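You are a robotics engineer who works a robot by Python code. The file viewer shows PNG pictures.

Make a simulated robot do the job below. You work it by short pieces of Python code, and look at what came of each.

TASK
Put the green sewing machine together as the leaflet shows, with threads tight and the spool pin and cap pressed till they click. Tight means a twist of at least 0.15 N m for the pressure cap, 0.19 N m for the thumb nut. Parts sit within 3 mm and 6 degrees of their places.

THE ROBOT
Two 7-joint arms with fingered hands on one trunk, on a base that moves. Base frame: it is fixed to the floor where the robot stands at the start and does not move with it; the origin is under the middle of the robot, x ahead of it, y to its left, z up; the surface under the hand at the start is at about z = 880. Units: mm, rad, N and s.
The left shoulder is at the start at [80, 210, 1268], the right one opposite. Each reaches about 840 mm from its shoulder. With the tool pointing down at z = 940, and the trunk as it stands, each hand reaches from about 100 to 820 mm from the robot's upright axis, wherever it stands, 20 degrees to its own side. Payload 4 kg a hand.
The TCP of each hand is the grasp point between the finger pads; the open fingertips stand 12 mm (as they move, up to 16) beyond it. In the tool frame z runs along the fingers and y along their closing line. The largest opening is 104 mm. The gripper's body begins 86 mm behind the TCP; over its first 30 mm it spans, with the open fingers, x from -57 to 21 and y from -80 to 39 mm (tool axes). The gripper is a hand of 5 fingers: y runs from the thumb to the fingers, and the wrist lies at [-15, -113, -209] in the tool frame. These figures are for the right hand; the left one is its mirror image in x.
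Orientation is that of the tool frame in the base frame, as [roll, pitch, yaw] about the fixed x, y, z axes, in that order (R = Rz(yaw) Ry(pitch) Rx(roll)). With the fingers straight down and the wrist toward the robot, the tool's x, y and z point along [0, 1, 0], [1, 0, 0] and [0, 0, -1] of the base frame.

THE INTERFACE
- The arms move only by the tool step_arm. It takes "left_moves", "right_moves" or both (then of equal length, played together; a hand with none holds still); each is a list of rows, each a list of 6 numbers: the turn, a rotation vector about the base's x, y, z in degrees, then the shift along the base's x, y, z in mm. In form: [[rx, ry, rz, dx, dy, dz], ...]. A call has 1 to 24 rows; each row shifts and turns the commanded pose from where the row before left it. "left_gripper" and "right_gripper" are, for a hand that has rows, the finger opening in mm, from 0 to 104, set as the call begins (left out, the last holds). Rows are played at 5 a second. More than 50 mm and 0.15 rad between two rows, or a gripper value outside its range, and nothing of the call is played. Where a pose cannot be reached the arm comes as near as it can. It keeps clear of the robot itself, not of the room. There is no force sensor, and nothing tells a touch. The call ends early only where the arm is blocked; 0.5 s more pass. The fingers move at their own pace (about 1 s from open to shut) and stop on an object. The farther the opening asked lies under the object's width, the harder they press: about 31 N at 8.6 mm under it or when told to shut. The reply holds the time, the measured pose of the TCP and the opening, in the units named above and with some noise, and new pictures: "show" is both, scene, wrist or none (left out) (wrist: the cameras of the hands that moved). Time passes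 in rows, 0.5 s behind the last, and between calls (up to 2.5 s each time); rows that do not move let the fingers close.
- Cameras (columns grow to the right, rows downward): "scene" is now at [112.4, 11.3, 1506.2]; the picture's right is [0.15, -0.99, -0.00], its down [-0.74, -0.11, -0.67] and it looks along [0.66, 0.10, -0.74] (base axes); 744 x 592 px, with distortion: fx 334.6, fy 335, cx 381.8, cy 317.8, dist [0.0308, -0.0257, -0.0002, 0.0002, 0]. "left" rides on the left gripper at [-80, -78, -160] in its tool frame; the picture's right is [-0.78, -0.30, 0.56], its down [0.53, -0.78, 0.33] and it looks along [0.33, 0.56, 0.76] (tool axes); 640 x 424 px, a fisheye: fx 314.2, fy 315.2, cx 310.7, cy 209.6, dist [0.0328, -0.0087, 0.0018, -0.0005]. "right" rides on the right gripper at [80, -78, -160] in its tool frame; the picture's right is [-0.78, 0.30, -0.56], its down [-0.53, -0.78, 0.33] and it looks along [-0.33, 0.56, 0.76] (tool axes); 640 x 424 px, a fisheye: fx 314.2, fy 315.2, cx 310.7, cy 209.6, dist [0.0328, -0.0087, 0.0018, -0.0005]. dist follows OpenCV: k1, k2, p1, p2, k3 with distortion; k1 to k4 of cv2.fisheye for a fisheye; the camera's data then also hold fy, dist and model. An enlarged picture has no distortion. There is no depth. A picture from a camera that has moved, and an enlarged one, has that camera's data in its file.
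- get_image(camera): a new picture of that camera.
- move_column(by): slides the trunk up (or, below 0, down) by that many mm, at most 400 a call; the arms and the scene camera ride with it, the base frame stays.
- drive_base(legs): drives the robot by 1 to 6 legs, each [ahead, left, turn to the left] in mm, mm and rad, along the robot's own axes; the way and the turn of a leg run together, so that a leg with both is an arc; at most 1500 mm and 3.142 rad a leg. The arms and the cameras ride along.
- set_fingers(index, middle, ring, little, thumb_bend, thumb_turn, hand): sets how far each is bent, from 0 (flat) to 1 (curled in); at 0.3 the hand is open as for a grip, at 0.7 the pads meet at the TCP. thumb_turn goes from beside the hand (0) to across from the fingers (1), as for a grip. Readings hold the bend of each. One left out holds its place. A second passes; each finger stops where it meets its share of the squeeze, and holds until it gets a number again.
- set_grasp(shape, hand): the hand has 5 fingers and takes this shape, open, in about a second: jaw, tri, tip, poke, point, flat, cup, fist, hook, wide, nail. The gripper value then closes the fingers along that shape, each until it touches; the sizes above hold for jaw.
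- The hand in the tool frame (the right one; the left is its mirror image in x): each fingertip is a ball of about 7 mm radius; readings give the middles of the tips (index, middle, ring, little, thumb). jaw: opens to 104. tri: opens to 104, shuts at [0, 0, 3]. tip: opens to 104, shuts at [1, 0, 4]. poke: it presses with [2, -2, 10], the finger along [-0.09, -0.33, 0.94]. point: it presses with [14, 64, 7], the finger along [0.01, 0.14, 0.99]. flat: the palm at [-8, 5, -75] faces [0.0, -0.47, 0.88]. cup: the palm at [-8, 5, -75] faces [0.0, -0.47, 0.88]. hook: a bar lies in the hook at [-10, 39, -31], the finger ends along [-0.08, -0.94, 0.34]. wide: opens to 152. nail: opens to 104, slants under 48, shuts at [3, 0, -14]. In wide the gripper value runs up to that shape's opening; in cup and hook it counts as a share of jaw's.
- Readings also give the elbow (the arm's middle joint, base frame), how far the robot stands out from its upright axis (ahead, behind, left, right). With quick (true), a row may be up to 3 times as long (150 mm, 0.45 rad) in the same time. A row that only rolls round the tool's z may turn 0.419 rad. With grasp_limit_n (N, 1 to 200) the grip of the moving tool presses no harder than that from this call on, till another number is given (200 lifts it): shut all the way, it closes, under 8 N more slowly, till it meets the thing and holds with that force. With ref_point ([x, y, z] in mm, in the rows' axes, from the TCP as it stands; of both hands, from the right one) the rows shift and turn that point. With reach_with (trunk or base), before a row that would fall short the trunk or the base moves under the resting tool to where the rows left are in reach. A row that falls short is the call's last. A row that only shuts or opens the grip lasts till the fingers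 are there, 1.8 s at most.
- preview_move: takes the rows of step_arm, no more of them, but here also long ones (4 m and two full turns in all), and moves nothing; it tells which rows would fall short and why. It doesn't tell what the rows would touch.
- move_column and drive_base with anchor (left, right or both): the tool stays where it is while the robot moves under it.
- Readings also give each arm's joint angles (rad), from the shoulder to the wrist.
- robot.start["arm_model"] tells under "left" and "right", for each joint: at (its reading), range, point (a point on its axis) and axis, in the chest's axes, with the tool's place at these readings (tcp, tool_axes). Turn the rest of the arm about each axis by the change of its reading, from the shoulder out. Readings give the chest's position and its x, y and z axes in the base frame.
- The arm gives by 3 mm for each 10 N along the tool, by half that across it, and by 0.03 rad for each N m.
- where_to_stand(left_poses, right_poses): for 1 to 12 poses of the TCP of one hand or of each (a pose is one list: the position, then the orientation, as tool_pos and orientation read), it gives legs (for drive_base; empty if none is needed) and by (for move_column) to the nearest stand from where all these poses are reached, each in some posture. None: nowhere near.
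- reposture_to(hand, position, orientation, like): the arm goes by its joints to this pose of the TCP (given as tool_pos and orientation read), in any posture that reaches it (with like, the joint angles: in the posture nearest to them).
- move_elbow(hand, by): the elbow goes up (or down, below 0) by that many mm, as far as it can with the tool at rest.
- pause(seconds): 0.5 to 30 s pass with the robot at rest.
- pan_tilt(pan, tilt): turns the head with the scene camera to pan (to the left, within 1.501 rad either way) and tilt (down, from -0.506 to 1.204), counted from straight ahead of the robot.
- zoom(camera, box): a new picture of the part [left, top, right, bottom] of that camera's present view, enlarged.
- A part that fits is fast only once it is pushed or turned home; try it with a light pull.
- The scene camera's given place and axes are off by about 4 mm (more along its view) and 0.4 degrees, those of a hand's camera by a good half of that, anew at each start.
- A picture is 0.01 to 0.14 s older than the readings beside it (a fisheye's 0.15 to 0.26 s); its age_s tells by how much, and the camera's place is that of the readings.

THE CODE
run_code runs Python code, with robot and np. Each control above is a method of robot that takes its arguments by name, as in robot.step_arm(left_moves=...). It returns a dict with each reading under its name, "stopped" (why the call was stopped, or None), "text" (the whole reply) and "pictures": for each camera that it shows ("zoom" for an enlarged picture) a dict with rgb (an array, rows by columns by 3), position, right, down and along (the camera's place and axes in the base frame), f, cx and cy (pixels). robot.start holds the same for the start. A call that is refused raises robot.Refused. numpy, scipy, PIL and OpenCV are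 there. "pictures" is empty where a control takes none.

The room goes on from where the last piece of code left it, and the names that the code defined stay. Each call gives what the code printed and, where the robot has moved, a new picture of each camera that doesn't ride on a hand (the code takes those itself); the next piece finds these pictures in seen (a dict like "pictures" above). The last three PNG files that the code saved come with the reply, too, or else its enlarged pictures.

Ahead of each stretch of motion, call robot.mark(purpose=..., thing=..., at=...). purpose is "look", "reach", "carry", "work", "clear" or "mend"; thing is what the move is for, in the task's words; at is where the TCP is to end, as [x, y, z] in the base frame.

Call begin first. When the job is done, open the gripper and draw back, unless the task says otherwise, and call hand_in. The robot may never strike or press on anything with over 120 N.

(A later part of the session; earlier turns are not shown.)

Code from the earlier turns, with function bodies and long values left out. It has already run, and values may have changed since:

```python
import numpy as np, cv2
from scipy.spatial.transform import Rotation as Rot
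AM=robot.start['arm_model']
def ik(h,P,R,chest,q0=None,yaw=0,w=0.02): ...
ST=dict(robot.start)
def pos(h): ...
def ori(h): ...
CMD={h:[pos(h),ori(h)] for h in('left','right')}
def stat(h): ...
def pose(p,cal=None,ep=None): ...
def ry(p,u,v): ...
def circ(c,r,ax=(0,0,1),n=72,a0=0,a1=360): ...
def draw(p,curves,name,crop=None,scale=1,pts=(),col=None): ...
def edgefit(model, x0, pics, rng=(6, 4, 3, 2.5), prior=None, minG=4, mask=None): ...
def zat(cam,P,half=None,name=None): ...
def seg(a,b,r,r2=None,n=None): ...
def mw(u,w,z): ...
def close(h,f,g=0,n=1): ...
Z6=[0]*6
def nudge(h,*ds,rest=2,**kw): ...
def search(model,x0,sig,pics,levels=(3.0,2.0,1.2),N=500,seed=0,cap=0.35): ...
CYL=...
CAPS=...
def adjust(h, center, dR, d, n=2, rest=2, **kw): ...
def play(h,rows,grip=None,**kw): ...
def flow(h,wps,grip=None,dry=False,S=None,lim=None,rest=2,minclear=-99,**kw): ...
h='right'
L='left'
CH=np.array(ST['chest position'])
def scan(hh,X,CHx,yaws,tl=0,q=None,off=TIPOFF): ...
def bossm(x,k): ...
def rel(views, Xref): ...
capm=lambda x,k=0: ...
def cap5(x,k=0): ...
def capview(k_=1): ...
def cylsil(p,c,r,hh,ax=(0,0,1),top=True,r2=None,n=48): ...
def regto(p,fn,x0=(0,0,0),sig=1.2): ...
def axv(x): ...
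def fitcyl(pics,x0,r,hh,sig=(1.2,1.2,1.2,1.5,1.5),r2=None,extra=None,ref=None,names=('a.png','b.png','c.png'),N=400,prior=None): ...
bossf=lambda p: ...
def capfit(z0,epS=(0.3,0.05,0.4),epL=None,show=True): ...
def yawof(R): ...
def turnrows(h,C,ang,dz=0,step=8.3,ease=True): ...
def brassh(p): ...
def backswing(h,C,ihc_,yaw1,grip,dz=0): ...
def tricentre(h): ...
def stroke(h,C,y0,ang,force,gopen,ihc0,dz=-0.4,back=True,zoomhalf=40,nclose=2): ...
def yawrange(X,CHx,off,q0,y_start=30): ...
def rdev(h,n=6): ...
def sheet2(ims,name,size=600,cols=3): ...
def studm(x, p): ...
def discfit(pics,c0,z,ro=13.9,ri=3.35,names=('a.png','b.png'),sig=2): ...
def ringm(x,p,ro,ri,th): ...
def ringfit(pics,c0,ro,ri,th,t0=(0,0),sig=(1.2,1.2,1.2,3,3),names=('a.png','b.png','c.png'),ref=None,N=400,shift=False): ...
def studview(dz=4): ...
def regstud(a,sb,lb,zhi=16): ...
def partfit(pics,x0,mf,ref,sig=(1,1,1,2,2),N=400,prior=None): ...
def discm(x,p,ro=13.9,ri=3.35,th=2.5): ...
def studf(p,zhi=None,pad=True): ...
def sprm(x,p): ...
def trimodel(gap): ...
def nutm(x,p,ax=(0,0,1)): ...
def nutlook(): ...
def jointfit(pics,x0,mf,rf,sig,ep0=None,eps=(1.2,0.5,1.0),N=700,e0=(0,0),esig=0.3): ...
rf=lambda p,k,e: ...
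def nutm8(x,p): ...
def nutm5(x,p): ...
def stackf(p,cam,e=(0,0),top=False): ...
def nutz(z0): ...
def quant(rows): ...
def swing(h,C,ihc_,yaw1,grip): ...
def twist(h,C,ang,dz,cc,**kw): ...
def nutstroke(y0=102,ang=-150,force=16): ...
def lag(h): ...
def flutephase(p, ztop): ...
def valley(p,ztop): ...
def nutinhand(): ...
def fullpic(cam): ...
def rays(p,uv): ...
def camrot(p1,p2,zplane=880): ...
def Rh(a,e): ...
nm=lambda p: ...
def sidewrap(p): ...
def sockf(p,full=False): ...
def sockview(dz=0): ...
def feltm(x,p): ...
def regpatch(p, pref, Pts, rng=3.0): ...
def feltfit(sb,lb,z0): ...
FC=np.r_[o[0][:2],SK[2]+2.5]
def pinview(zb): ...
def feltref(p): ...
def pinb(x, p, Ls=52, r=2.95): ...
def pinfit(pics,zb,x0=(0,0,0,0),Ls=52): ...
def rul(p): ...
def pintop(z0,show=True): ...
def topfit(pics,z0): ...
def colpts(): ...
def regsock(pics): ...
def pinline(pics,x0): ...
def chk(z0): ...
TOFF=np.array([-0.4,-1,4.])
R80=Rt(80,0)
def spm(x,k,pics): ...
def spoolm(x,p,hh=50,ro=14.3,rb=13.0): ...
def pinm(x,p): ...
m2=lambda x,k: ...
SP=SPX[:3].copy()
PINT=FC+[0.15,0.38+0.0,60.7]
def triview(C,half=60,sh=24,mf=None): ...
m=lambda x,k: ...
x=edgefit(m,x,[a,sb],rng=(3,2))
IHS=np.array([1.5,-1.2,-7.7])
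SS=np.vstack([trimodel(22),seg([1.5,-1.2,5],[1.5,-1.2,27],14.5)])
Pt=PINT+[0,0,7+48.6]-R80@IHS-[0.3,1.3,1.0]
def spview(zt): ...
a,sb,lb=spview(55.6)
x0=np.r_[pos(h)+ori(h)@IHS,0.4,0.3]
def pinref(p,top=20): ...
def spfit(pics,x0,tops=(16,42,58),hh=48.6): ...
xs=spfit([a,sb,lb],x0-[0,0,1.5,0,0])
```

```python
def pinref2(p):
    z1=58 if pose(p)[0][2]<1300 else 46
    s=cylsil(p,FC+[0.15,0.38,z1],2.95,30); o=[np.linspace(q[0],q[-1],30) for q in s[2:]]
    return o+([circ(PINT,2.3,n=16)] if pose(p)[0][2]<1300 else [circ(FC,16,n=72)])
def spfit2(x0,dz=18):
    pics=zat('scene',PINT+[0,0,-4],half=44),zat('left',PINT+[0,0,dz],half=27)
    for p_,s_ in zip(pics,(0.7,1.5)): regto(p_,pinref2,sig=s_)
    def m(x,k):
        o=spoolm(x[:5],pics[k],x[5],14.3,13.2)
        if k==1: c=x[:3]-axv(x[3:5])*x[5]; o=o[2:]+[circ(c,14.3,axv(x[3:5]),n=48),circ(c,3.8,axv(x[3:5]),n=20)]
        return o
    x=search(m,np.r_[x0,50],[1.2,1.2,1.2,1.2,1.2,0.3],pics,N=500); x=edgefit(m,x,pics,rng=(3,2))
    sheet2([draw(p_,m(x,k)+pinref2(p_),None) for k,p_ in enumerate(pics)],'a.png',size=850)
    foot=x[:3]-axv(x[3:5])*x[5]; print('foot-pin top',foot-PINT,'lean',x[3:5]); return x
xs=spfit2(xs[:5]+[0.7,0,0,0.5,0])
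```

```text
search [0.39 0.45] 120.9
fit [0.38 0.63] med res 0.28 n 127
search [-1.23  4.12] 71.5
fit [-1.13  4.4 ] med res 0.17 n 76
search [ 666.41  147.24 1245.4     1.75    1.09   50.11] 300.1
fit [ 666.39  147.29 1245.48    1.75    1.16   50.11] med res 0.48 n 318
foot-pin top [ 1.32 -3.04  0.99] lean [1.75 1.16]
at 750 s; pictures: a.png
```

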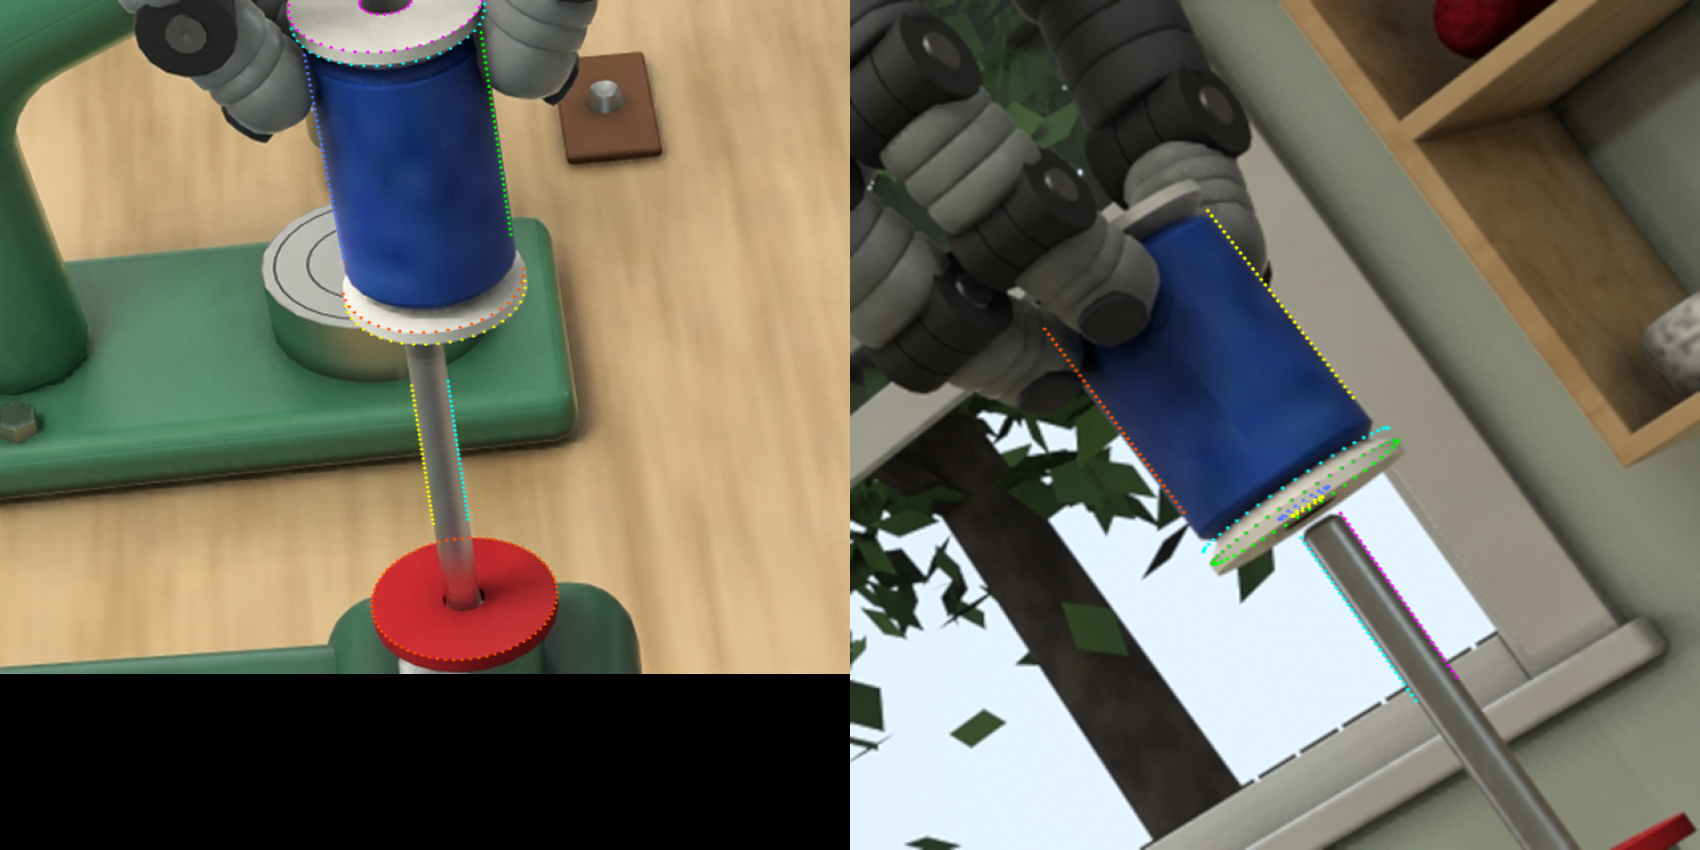

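```python
foot=PINT+[1.6,-3.0,2.8]
dR=Rot.from_rotvec(np.radians([0.9,-0.3,0])).as_matrix()
adjust(h,foot,dR,[-1.5,2.7,-0.5],n=2,rest=3)
def pinref2(p):
    side=pose(p)[0][2]<1300
    s=cylsil(p,FC+[0.15,0.38,56 if side else 46],2.95,30); o=[np.linspace(q[0],q[-1],30) for q in s[2:]]
    return o+(feltref(p) if side else [circ(FC,16,n=72)])
def spfit2(x0,dz=-12):
    pics=zat('scene',PINT+[0,0,-6],half=46),zat('left',PINT+[0,0,dz],half=40)
    for p_,s_ in zip(pics,(0.7,1.2)): regto(p_,pinref2,sig=s_)
    def m(x,k):
        o=spoolm(x[:5],pics[k],x[5],14.3,13.2)
        if k==1: c=x[:3]-axv(x[3:5])*x[5]; o=o[2:]+[circ(c,14.3,axv(x[3:5]),n=48),circ(c,3.8,axv(x[3:5]),n=20)]
        return o
    x=search(m,np.r_[x0,50],[1.2,1.2,1.2,1.2,1.2,0.3],pics,N=500); x=edgefit(m,x,pics,rng=(3,2))
    sheet2([draw(p_,m(x,k)+pinref2(p_),None) for k,p_ in enumerate(pics)],'a.png',size=850)
    foot=x[:3]-axv(x[3:5])*x[5]; print('foot-pin top',foot-PINT,'lean',x[3:5]); return x
xs=spfit2(np.r_[PINT+[0,0,52],0,0.3])
```

```text
right t 751.5 pos [ 663.2  150.  1240.6] dev [ 0.   -0.96 -0.22] rot dev [ 0.04  0.13 -0.4 ] gap 22.0
search [0.45 0.47] 121.0
fit [0.5 0.6] med res 0.29 n 127
search [-1.11  0.9 ] 124.1
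fit [-1.15  0.85] med res 0.22 n 137
search [ 662.46  150.38 1246.7     1.88   -0.56   49.54] 320.7
fit [ 662.55  150.54 1246.85    1.37   -0.09   49.88] med res 0.43 n 351
foot-pin top [-2.18  1.29  2.58] lean [ 1.37 -0.09]
at 752 s; pictures: scene, a.png
```

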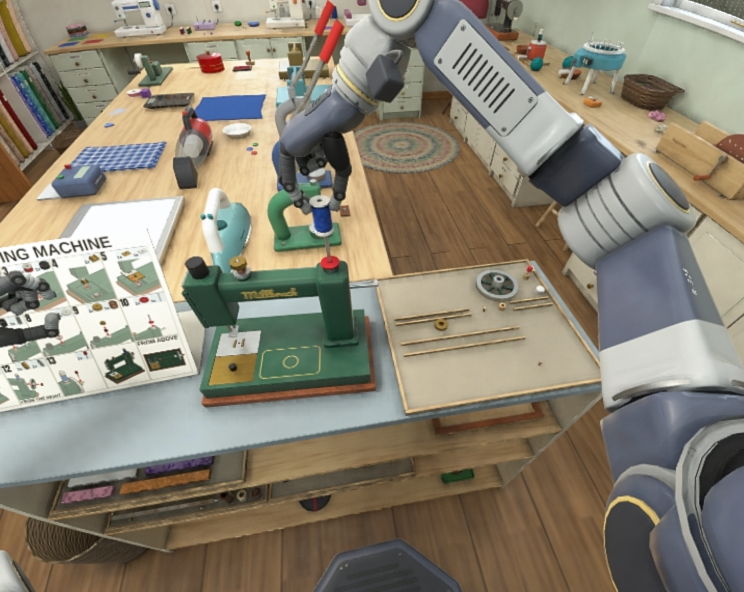

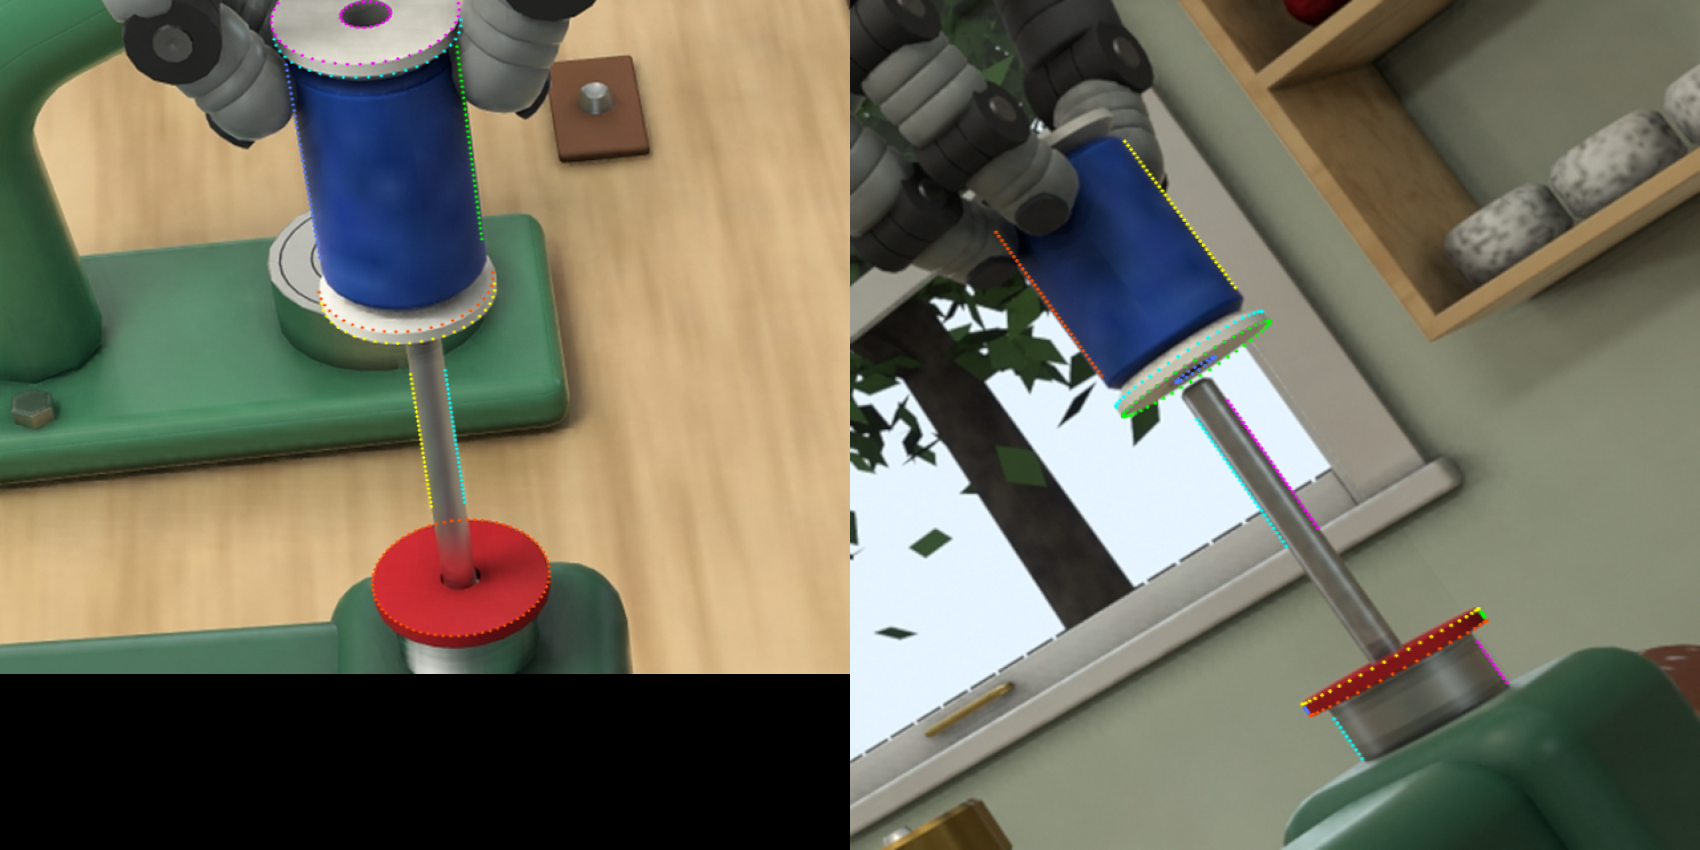

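```python
foot=PINT+[-2.2,1.3,2.6]
dR=Rot.from_rotvec(np.radians([0,-0.9,0])).as_matrix()
adjust(h,foot,dR,[1.5,-0.9,-0.8],n=2,rest=3)
xs=spfit2(np.r_[PINT+[0,0,51.7],0.4,0])
```

```text
right t 752.6 pos [ 664.6  148.4 1239.2] dev [ 0.59 -1.66 -0.84] rot dev [-0.16  0.26 -0.4 ] gap 22.0
search [0.52 0.53] 121.0
fit [0.53 0.61] med res 0.27 n 127
search [-1.18  0.98] 123.6
fit [-1.17  0.93] med res 0.25 n 138
search [ 662.84  149.09 1245.01    1.13    0.57   49.99] 327.3
fit [ 662.63  149.11 1245.15    0.3     0.14   50.06] med res 0.49 n 360
foot-pin top [-1.18 -0.34  0.68] lean [0.3  0.14]
at 753 s; pictures: scene, a.png
```

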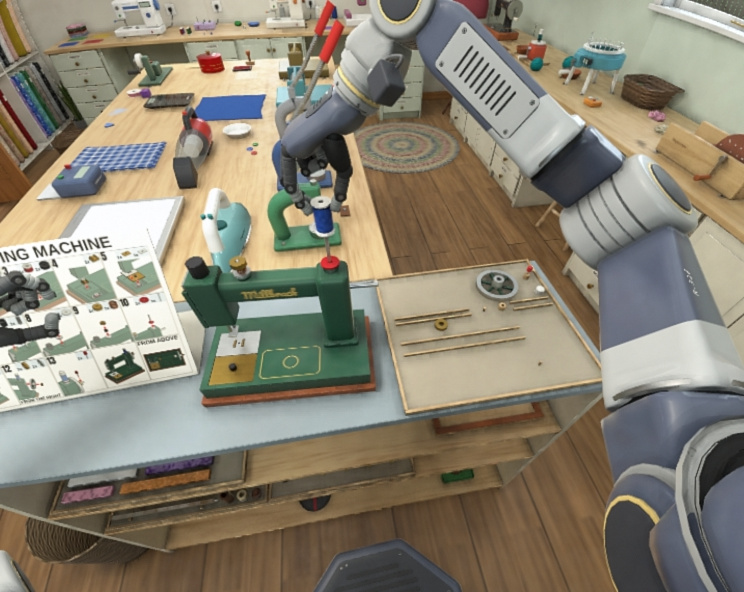

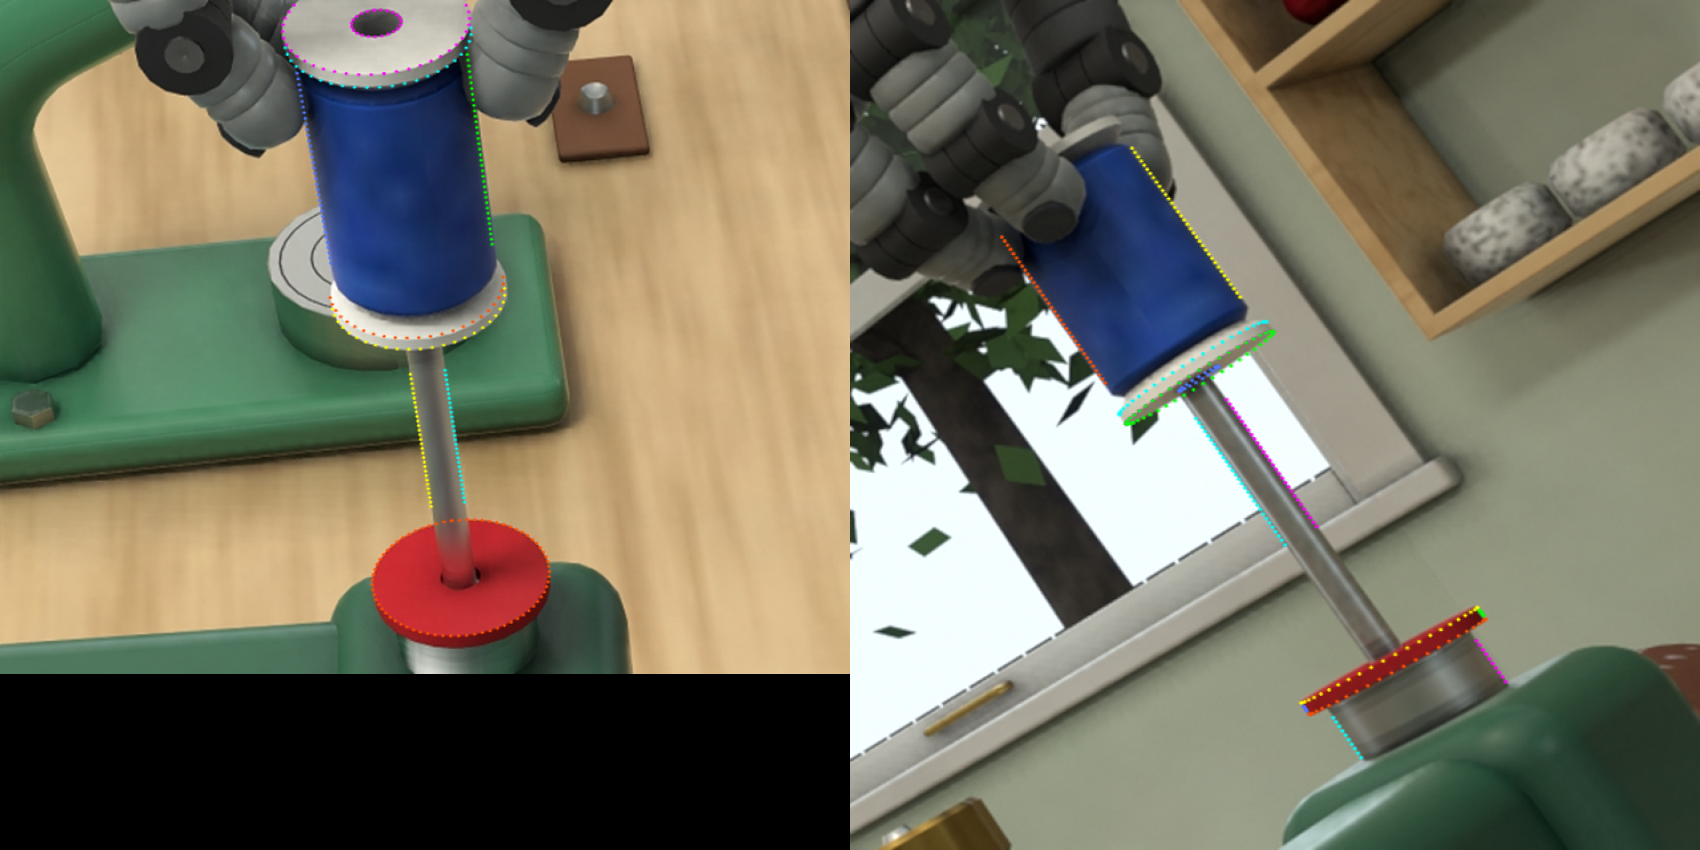

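```python
nudge(h,(0.85,0.25,0),(0,0,-2.5),(0,0,-3.5),rest=3)
xs=spfit2(np.r_[PINT+[0,0,44.7],0.3,0],dz=-14)
```

```text
right t 753.9 pos [ 664.9  149.2 1233.1] dev [ 0.04 -1.11 -0.94] rot dev [-0.16  0.26 -0.4 ] gap 21.8
search [0.5  0.27] 120.3
fit [0.51 0.46] med res 0.28 n 127
search [-1.27  1.01] 124.3
fit [-1.27  0.96] med res 0.25 n 138
search [ 663.37  148.72 1239.82    0.66   -0.17   49.84] 330.7
fit [ 663.21  148.81 1239.89    0.09   -0.     50.21] med res 0.45 n 361
foot-pin top [-0.42 -0.51 -4.72] lean [ 0.09 -0.  ]
at 754 s; pictures: scene, a.png
```

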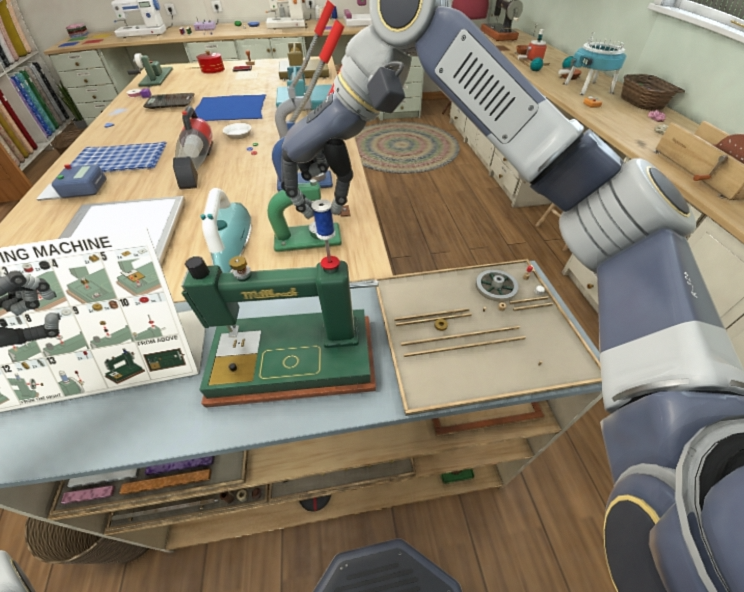

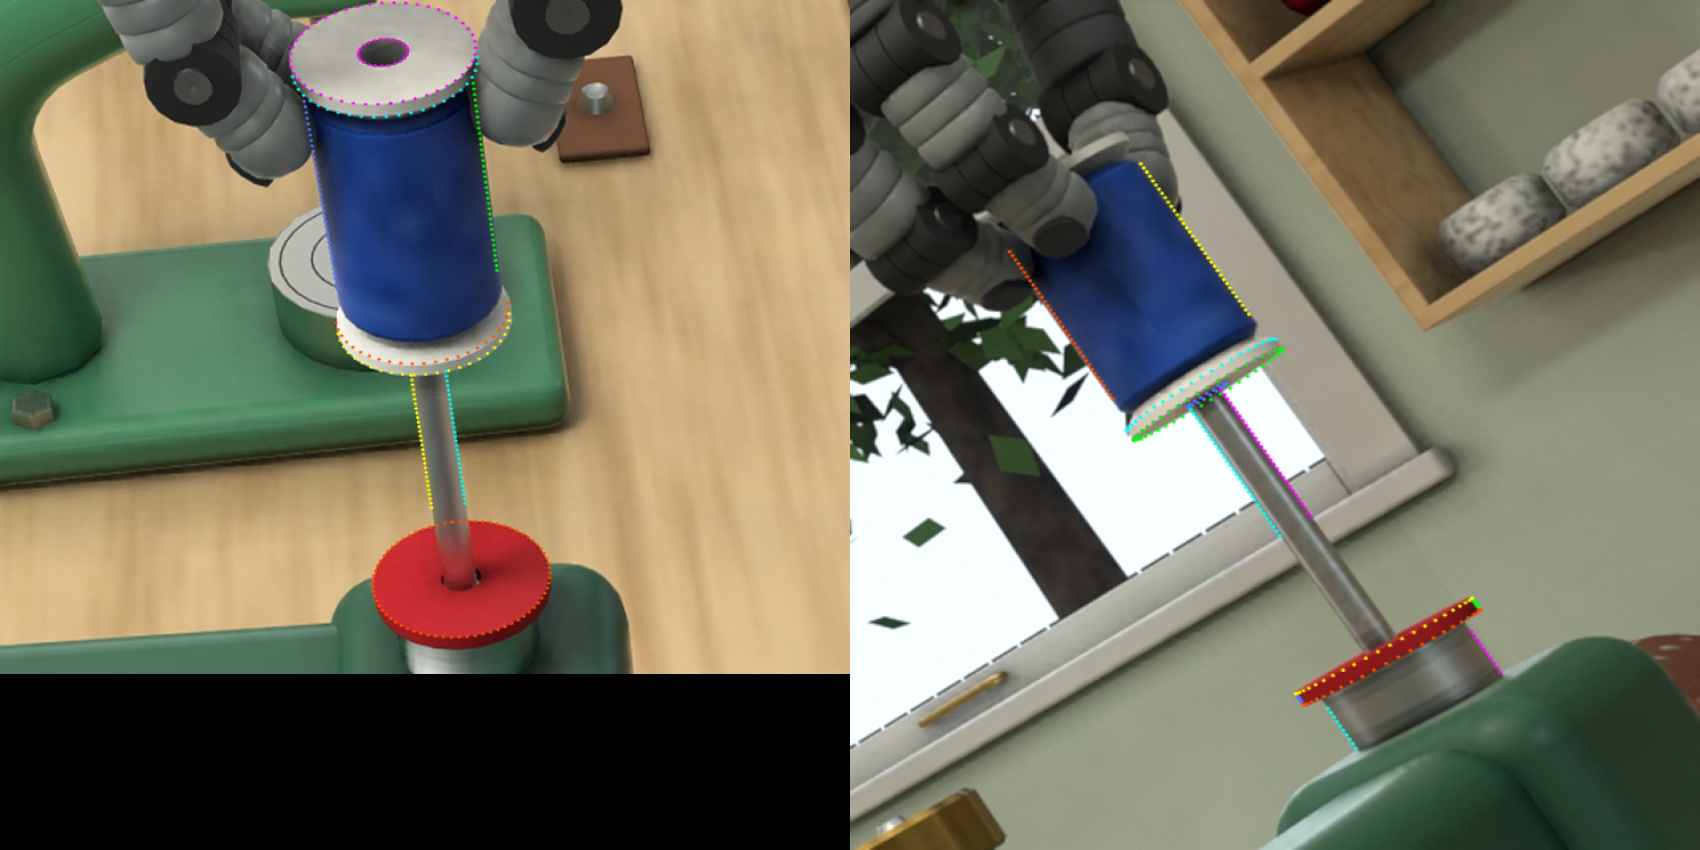

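```python
nudge(h,(0.15,0.15,-6),(0.15,0.15,-9),(0,0,-9),(0,0,-6),rest=3)
def pinref2(p,top=22):
    side=pose(p)[0][2]<1300
    return (feltref(p) if side else [circ(FC,16,n=60,a0=60,a1=300)])
xs=spfit2(np.r_[PINT+[0,0,15.3],0.1,0],dz=-25); print(CMD[h][0])
```

```text
right t 755.4 pos [ 664.2  149.5 1204.1] dev [-0.96 -1.11  0.06] rot dev [-0.13  0.42 -0.4 ] gap 21.8
search [ 0.52 -1.27] 53.5
fit [ 0.55 -1.62] med res 0.2 n 51
search [-1.27  0.81] 67.0
fit [-1.24  0.72] med res 0.25 n 69
search [ 664.58  148.35 1210.56   -0.07    0.61   50.7 ] 303.5
fit [ 663.98  148.38 1211.39    0.05    0.39   52.1 ] med res 0.43 n 347
foot-pin top [  0.4   -1.3  -35.11] lean [0.05 0.39]
[ 665.16  150.61 1204.04]
at 755 s; pictures: scene, a.png
```

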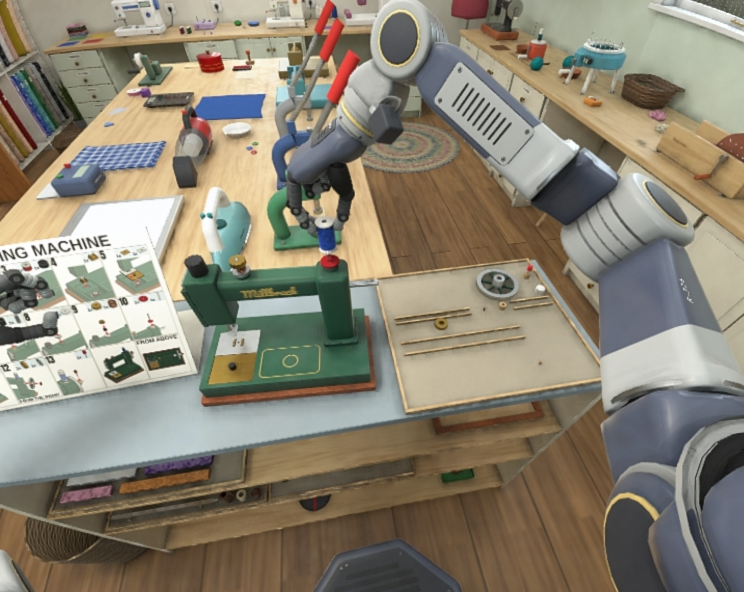

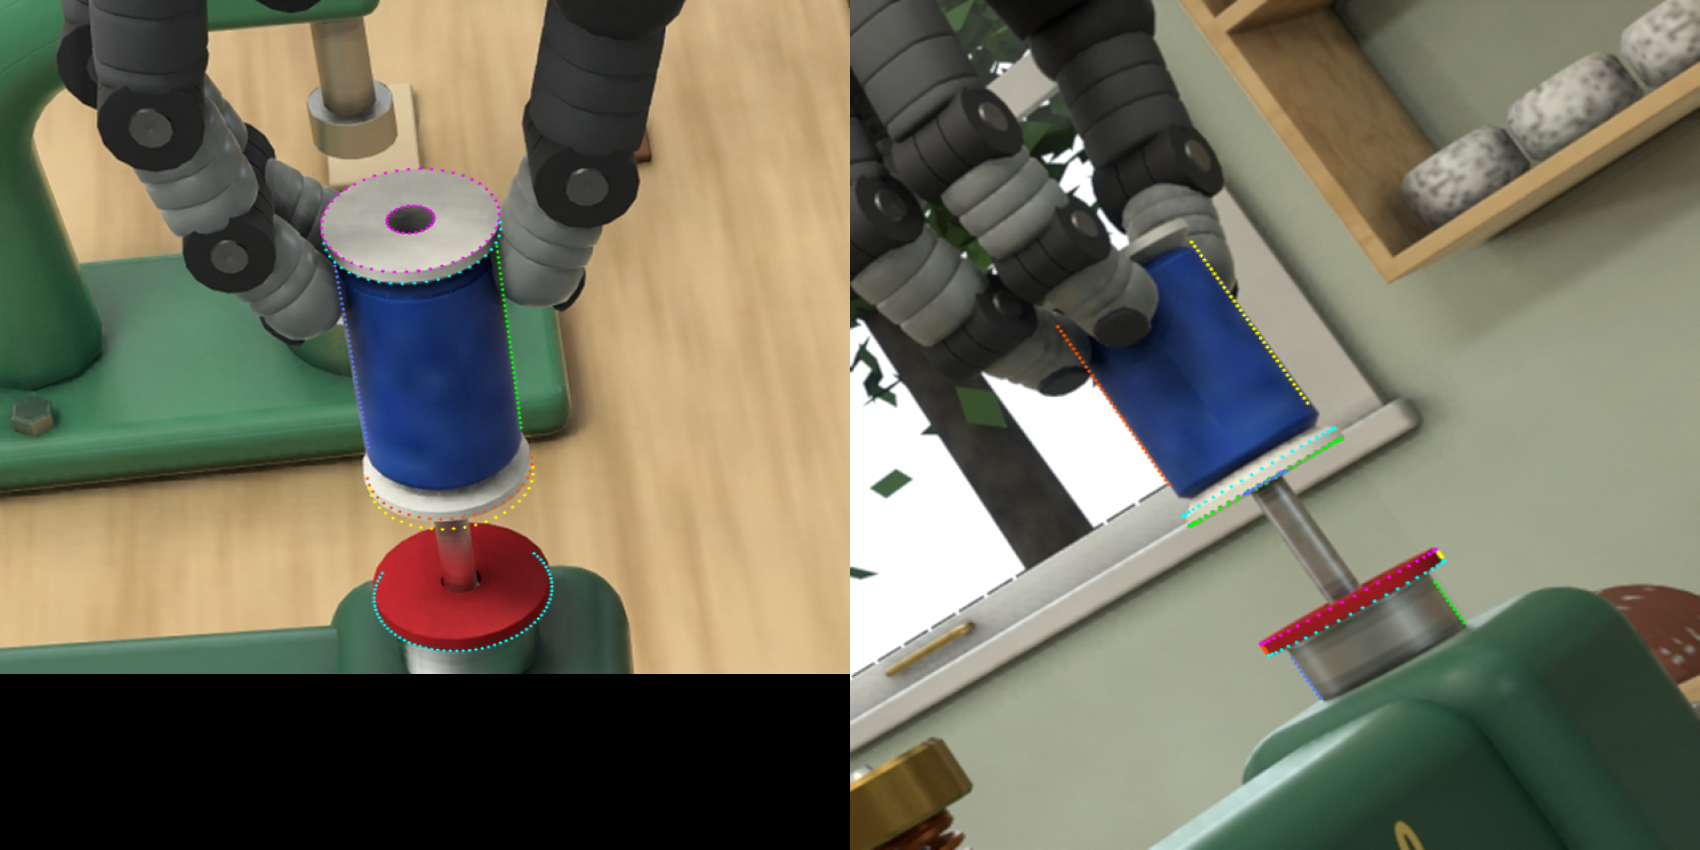

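```python
nudge(h,(0,0.3,-8),(0,0.25,-9),(0,0,-6),(0,0,-2.8),rest=3)
pics=zat('right',FC+[0,0,35],half=70),zat('scene',FC+[0,0,28],half=32),zat('left',FC+[0,0,28],half=30)
sheet2([draw(p_,[],None) for p_ in pics],'a.png',size=640)
```

```text
right t 757.1 pos [ 663.4  150.9 1178.4] dev [-1.76 -0.26  0.16] rot dev [-0.13  0.42 -0.4 ] gap 20.6
at 757 s; pictures: scene, a.png
```

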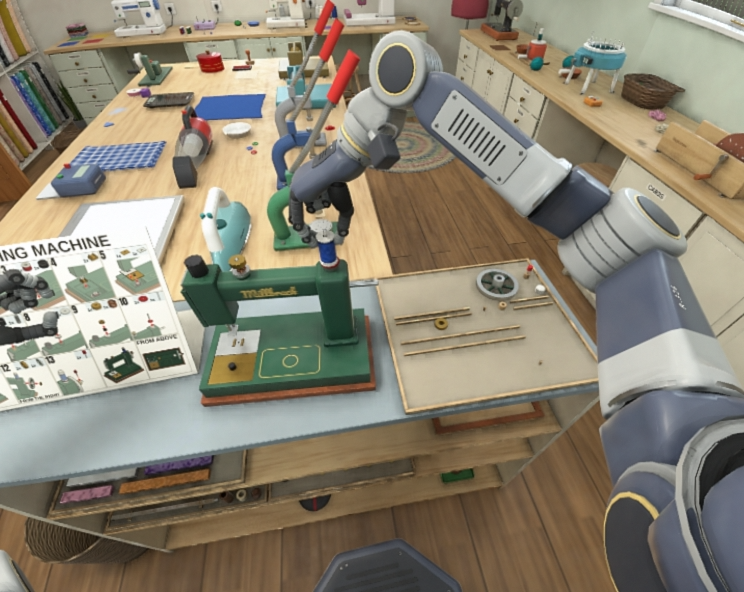

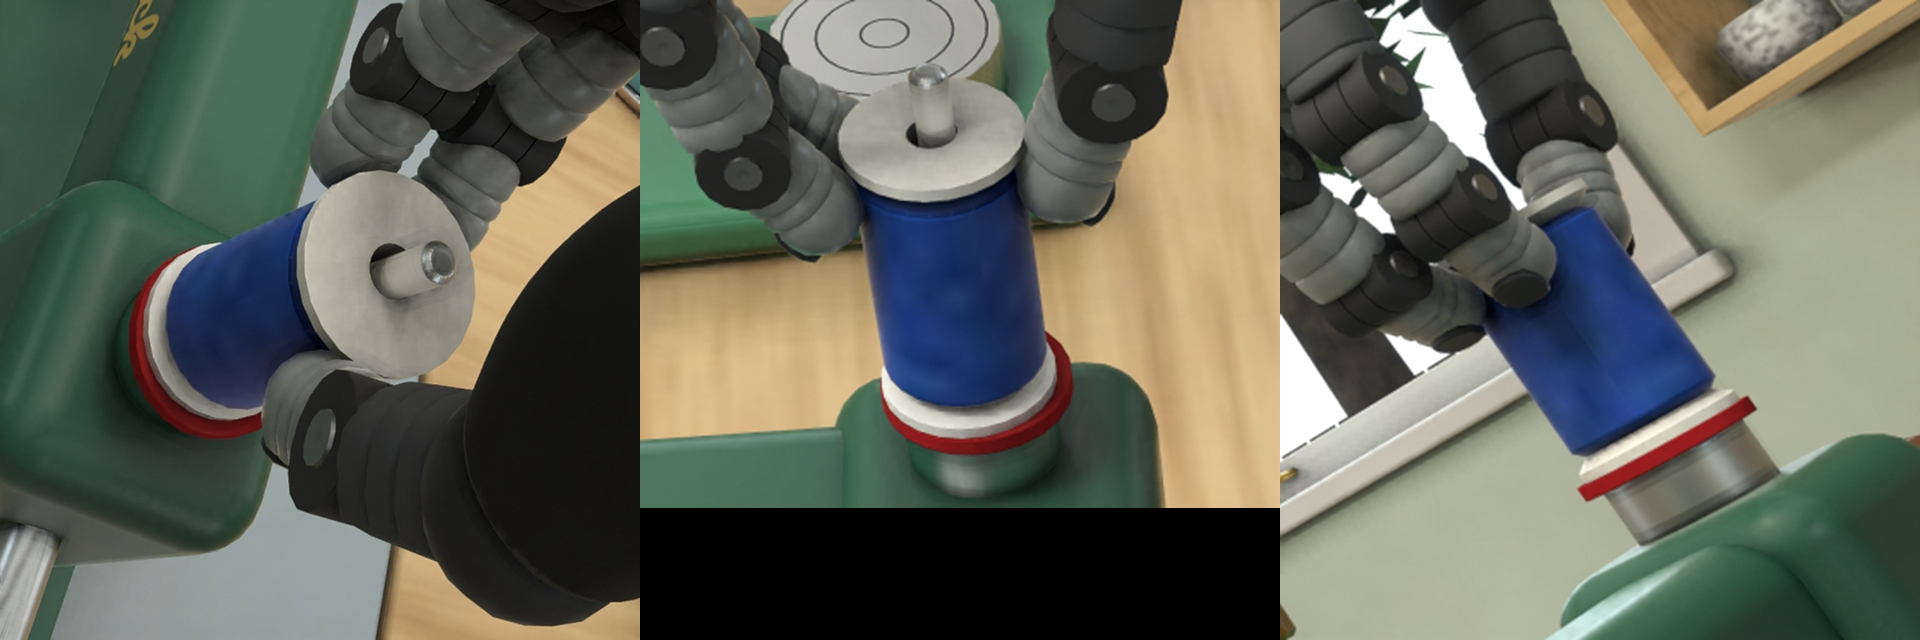

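```python
q0=np.array(ST['right_joint angles'])
yaws=list(range(0,121,10))
for dy in (0,-100,-140,-180):
    C_=CH+[0,dy,0]; print('dy',dy)
    for n,X in (('cap',(730,-355,898)),('overpin',(663.5,149.6,1210)),('onpin',(663.5,149.6,1188)),('rpin',(774.6,-349.3,928))):
        print('  ',n,scan(h,np.array(X,float),C_,yaws if n in('cap','rpin') else yaws[::-1],0,q0,TOFF))
z=zat('scene',[735,-355,900],half=17)
CP=np.array([728.5,-360.8,902.9])
def capsm(): return [np.linspace([*CAPS[k][0],896.5 if k[0]=='r' else 895.5],[*CAPS[k][1],896.5 if k[0]=='r' else 895.5],150) for k in('d5','d6','rimR')]
draw(z,cylsil(z,CP,12.5,13.3)+capsm()+cylsil(z,[774.6,-349.3,933.8],6,13),'a.png')
```

```text
dy 0
   cap 0:ok0.56/3 10:ok0.41/3 20:ok0.17/3 30:X0.01/3 40:X0.01/3 50:X0.01/3 60:X0.01/3 70:X0.01/3 80:X0.01/3 90:X0.01/3 100:X0.01/3 110:X0.01/3 120:X0.01/3
   overpin 120:ok0.17/5 110:ok0.32/5 100:ok0.32/1 90:ok0.30/1 80:ok0.27/1 70:ok0.22/1 60:ok0.16/1 50:ok0.09/1 40:ok0.01/1 30:ok0.01/1 20:ok0.01/1 10:ok0.01/1 0:ok0.01/1
   onpin 120:ok0.20/5 110:ok0.33/5 100:ok0.40/1 90:ok0.39/1 80:ok0.37/1 70:ok0.33/1 60:ok0.28/1 50:ok0.21/1 40:ok0.14/1 30:ok0.07/1 20:ok0.01/1 10:ok0.01/1 0:ok0.01/1
   rpin 0:ok0.29/3 10:ok0.01/3 20:X0.01/3 30:X0.01/3 40:X0.01/3 50:X0.01/3 60:X0.01/3 70:X0.01/3 80:X0.01/3 90:X0.01/3 100:X0.01/3 110:X0.01/3 120:X0.01/3
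dy -100
   cap 0:ok0.91/0 10:ok0.87/3 20:ok0.77/3 30:ok0.63/3 40:ok0.46/3 50:ok0.20/3 60:X0.01/3 70:X0.01/3 80:X0.01/3 90:X0.01/3 100:X0.01/3 110:X0.01/3 120:X0.01/3
   overpin 120:ok0.09/3 110:ok0.29/5 100:ok0.41/5 90:ok0.44/1 80:ok0.44/1 70:ok0.42/1 60:ok0.40/1 50:ok0.37/1 40:ok0.33/1 30:ok0.29/1 20:ok0.26/1 10:ok0.23/1 0:ok0.20/1
   onpin 120:ok0.19/5 110:ok0.33/5 100:ok0.45/5 90:ok0.49/1 80:ok0.48/1 70:ok0.47/1 60:ok0.44/1 50:ok0.41/1 40:ok0.37/1 30:ok0.34/1 20:ok0.31/1 10:ok0.28/1 0:ok0.25/1
   rpin 0:ok0.77/3 10:ok0.67/3 20:ok0.55/3 30:ok0.36/3 40:ok0.02/3 50:X0.01/3 60:X0.01/3 70:X0.01/3 80:X0.01/3 90:X0.01/3 100:X0.01/3 110:X0.01/3 120:X0.01/3
dy -140
   cap 0:ok0.93/0 10:ok0.92/0 20:ok0.90/3 30:ok0.78/3 40:ok0.65/3 50:ok0.47/3 60:ok0.22/3 70:X0.01/3 80:X0.01/3 90:X0.01/3 100:X0.01/3 110:X0.01/3 120:X0.01/3
   overpin 120:X0.01/3 110:ok0.19/3 100:ok0.40/5 90:ok0.47/1 80:ok0.48/1 70:ok0.48/1 60:ok0.46/1 50:ok0.44/1 40:ok0.42/1 30:ok0.39/1 20:ok0.36/1 10:ok0.33/1 0:ok0.30/1
   onpin 120:X0.01/3 110:ok0.28/3 100:ok0.44/5 90:ok0.51/1 80:ok0.52/1 70:ok0.51/1 60:ok0.50/1 50:ok0.48/1 40:ok0.45/1 30:ok0.42/1 20:ok0.39/1 10:ok0.36/1 0:ok0.34/1
   rpin 0:ok0.88/3 10:ok0.80/3 20:ok0.70/3 30:ok0.56/3 40:ok0.36/3 50:ok0.01/3 60:X0.01/3 70:X0.01/3 80:X0.01/3 90:X0.01/3 100:X0.01/3 110:X0.01/3 120:X0.01/3
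dy -180
   cap 0:ok0.97/0 10:ok0.96/0 20:ok0.96/0 30:ok0.90/3 40:ok0.78/3 50:ok0.64/3 60:ok0.46/3 70:ok0.20/3 80:X0.01/3 90:X0.01/3 100:X0.01/3 110:X0.01/3 120:X0.01/3
   overpin 120:X0.01/3 110:X0.01/3 100:ok0.23/3 90:ok0.42/1 80:ok0.43/1 70:ok0.42/1 60:ok0.41/1 50:ok0.38/1 40:ok0.35/1 30:ok0.33/1 20:ok0.31/1 10:ok0.29/1 0:ok0.27/1
   onpin 120:X0.01/3 110:X0.01/3 100:ok0.31/3 90:ok0.47/1 80:ok0.47/1 70:ok0.47/1 60:ok0.45/1 50:ok0.42/1 40:ok0.40/1 30:ok0.37/1 20:ok0.35/1 10:ok0.33/1 0:ok0.31/1
   rpin 0:ok0.96/3 10:ok0.90/3 20:ok0.81/3 30:ok0.69/3 40:ok0.54/3 50:ok0.33/3 60:X0.01/3 70:X0.01/3 80:X0.01/3 90:X0.01/3 100:X0.01/3 110:X0.01/3 120:X0.01/3
at 757 s; pictures: a.png
```

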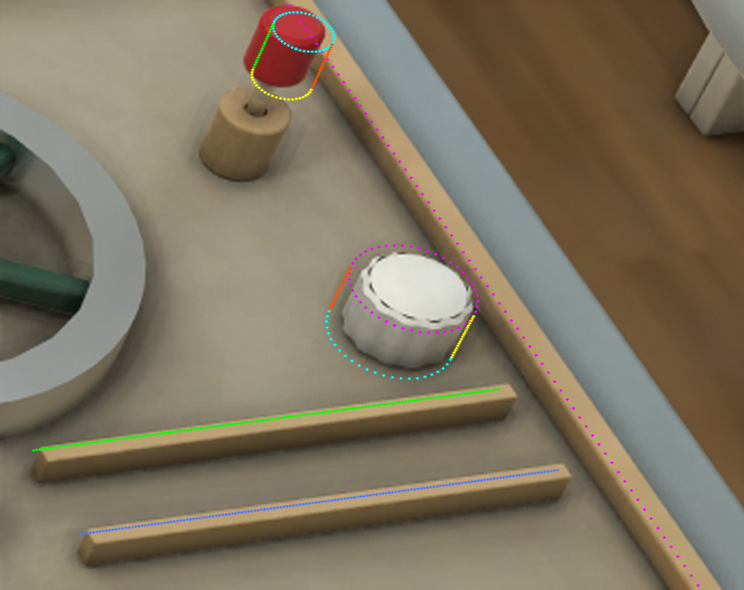

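```python
def onz(p,u,v,z):
    o,d=ry(p,u,v); return o+d*(z-o[2])/d[2]
def capm(x,p): 
    c=np.array([x[0],x[1],889.6+x[2]]); s=cylsil(p,c,x[3],x[2],r2=x[4]); return [s[0],s[1]]
m=lambda x,k:capm(x,z); x=search(m,[729.5,-362,11.5,11.3,11],[1.5,1.5,1,0.5,0.5],[z],N=400); x=edgefit(m,x,[z],rng=(3,2)); CPX=x
for n,(u,v,zz) in {'d5 near bottom R':(511,412,889.6),'d5 near top R':(517,398,894.6),'d5 far top R':(510,383,894.6),'d5 near bottom L':(41,481,889.6),'d5 near top L':(44,462,894.6),'d5 far top L':(40,449,894.6),
  'rim in bottom':(478,312,889.6),'rim in bottom2':(668,585,889.6),'rim in bottom3':(330,98,889.6),'rim top out':(505,283,896),'rim top in':(492,305,896),'stand bottom':(237,156,889.6)}.items(): print(n,onz(z,u,v,zz))
draw(z,m(x,0),'a.png',crop=(280,180,620,480),scale=2.5)
```

```text
search [ 729.21 -362.68   11.51   11.88   10.75] 62.3
fit [ 729.16 -362.72   11.59   11.56   10.74] med res 0.33 n 68
d5 near bottom R [ 703.39 -374.    889.6 ]
d5 near top R [ 702.75 -372.87  894.6 ]
d5 far top R [ 706.84 -373.64  894.6 ]
d5 near bottom L [ 705.12 -272.54  889.6 ]
d5 near top L [ 705.79 -271.91  894.6 ]
d5 far top L [ 709.21 -272.69  894.6 ]
rim in bottom [ 730.65 -381.91  889.6 ]
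rim in bottom2 [ 654.9  -380.18  889.6 ]
rim in bottom3 [ 796.51 -383.63  889.6 ]
rim top out [ 731.87 -386.03  896.  ]
rim top in [ 726.6  -380.16  896.  ]
stand bottom [ 783.79 -355.27  889.6 ]
at 757 s; pictures: a.png
```

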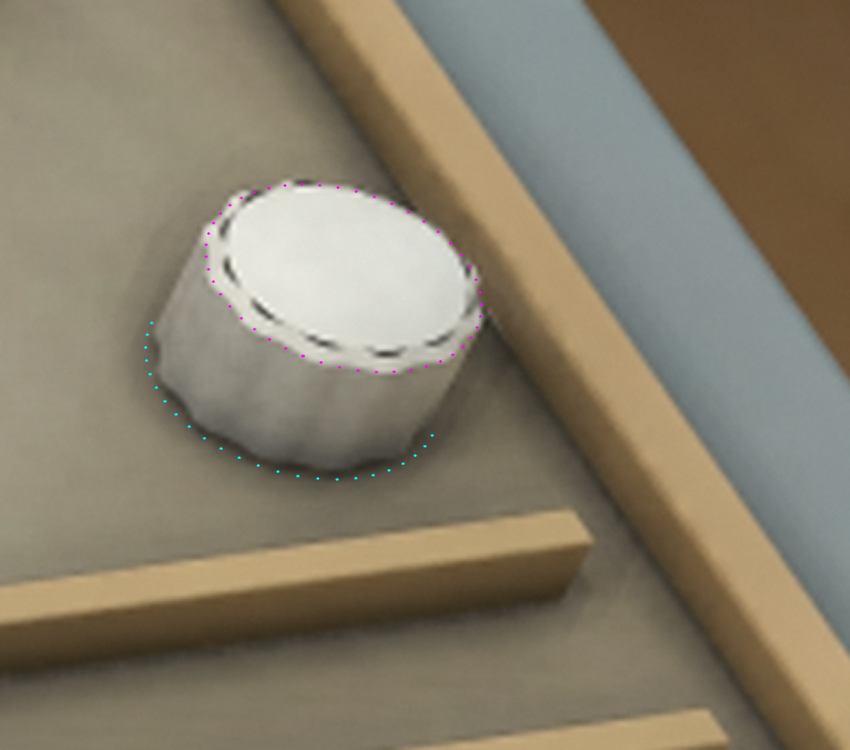

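```python
UW=mw(1,0,0)-mw(0,0,0); WW=mw(0,1,0)-mw(0,0,0); print(UW,WW,mw(3,-292,1076))
def Rw(phi):
    z=WW/np.linalg.norm(WW); y=np.cos(np.radians(phi))*UW+np.sin(np.radians(phi))*np.array([0,0,-1.]); return np.c_[np.cross(y,z),y,z]
rg_=np.array(AM[h]['range'])
def mg(P,R,C_,q):
    q2,e=ik(h,P,R,C_,q); m=np.minimum(q2-rg_[:,0],rg_[:,1]-q2); return q2,f"{'ok' if e<1 else 'X'}{m.min():.2f}/{m.argmin()}"
for dy in (0,-120):
    C_=CH+[0,dy,0]; print('dy',dy)
    for w_ in(-325,-262):
        q=np.array([0.6,0.6,-0.5,1.0,0.5,0.,0.]); o=[]
        for phi in range(-60,121,20):
            q,s=mg(mw(3,w_,1076),Rw(phi),C_,q); o.append(f'{phi}:{s}')
        print('  w',w_,' '.join(o))
    print('  rpin in',scan(h,mw(3,-280,1100),C_,list(range(120,-21,-20)),0,q0,TOFF))
    print('  wheel',scan(h,np.array([769.2,-264.3,912]),C_,list(range(-20,101,20)),0,q0,TOFF))
for v in (926,929,932): print(onz(z,292,21,v))
```

```text
[ 1.  -0.1  0. ] [0.1 1.  0. ] [ 655.3    68.77 1076.  ]
dy 0
  w -325 -60:ok0.04/4 -40:ok0.16/4 -20:ok0.32/4 0:ok0.44/4 20:ok0.42/4 40:ok0.32/4 60:ok0.24/4 80:ok0.18/4 100:ok0.10/4 120:ok0.05/4
  w -262 -60:ok0.83/5 -40:ok0.90/0 -20:ok0.76/2 0:ok0.67/2 20:ok0.56/2 40:ok0.24/6 60:X0.01/2 80:X0.01/6 100:ok0.39/4 120:ok0.27/4
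  rpin in 120:ok0.27/5 100:ok0.49/5 80:ok0.66/1 60:ok0.63/1 40:ok0.53/1 20:ok0.48/1 0:ok0.41/1 -20:ok0.34/1
  wheel -20:ok0.83/3 0:ok0.72/3 20:ok0.48/3 40:X0.01/3 60:X0.01/3 80:X0.01/3 100:X0.01/3
dy -120
  w -325 -60:ok0.94/5 -40:ok0.90/2 -20:ok0.80/2 0:ok0.75/2 20:ok0.71/2 40:ok0.67/2 60:ok0.76/1 80:ok0.68/4 100:ok0.52/4 120:ok0.38/4
  w -262 -60:ok0.26/4 -40:ok0.41/4 -20:ok0.71/4 0:ok1.00/3 20:ok0.92/3 40:ok0.92/3 60:ok0.99/3 80:ok0.82/5 100:ok0.65/5 120:ok0.50/5
  rpin in 120:ok0.33/5 100:ok0.55/5 80:ok0.71/1 60:ok0.69/1 40:ok0.67/1 20:ok0.64/1 0:ok0.49/5 -20:ok0.34/5
  wheel -20:ok0.89/5 0:ok1.00/3 20:ok0.87/3 40:ok0.63/3 60:ok0.20/3 80:X0.01/3 100:X0.01/3
[ 785.6  -355.46  926.  ]
[ 782.67 -352.81  929.  ]
[ 779.74 -350.17  932.  ]
at 757 s; pictures: none, as the robot has not moved
```

```python
robot.mark(purpose='clear',thing='blue spool',at=[664,150,1225])
r=play(h,[Z6],grip=42,grasp_limit_n=200); stat(h)
CYL['spoolM']=(PINT[0],PINT[1],15,FC[2]+50); CYL['scap']=(729.2,-362.7,11.2,901.2); CYL['rpin']=(784,-354.5,8,928)
CAPS['d5']=([707.2,-272.3],[705,-372]); CAPS['rimR']=([468.6,-378.8],[841.7,-387.5])
flow(h,[(CMD[h][0]+[0,0,45],None)],S=trimodel(42),rest=0,v0=8,v1=12)
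print(ST['left_elbow'],pos(L),ST.get('base'),[k for k in ST])
```

```text
right t 758.8 pos [ 663.3  151.1 1178.5] dev [-1.86 -0.06  0.26] rot dev [-0.13  0.42 -0.4 ] gap 41.3
rows 4 near {'spoolM': (3.9, [0, -28, 3], 0)} | every row is in reach
right t 760.1 pos [ 664.5  154.  1223.8] dev [-0.66  2.84  0.56] rot dev [-0.13  0.42 -0.4 ] gap 41.3
elbow [470.0, -158.4, 1294.0] [0.332, 1.688, -1.091, 1.075, 1.813, -1.491, -0.579]
[281.5, 570.0, 1054.8] [ 629.   526.7 1151.8] None ['stopped', 'text', 'clock', 'left_tool_pos', 'left_orientation', 'left_finger_gap', 'left_shape', 'left_bend', 'left_fingertips', 'left_joint angles', 'left_elbow', 'right_tool_pos', 'right_orientation', 'right_finger_gap', 'right_shape', 'right_bend', 'right_fingertips', 'right_joint angles', 'right_elbow', 'trunk travel left (down, up)', 'robot x, y, heading', 'stands out', 'chest position', 'chest axes', 'head pan, tilt', 'pictures', 'arm_model', "left joints allow a turn about the tool's z of", "right joints allow a turn about the tool's z of", 'right hand out of reach, approached as far as the arm can']
at 760 s; pictures: scene
```

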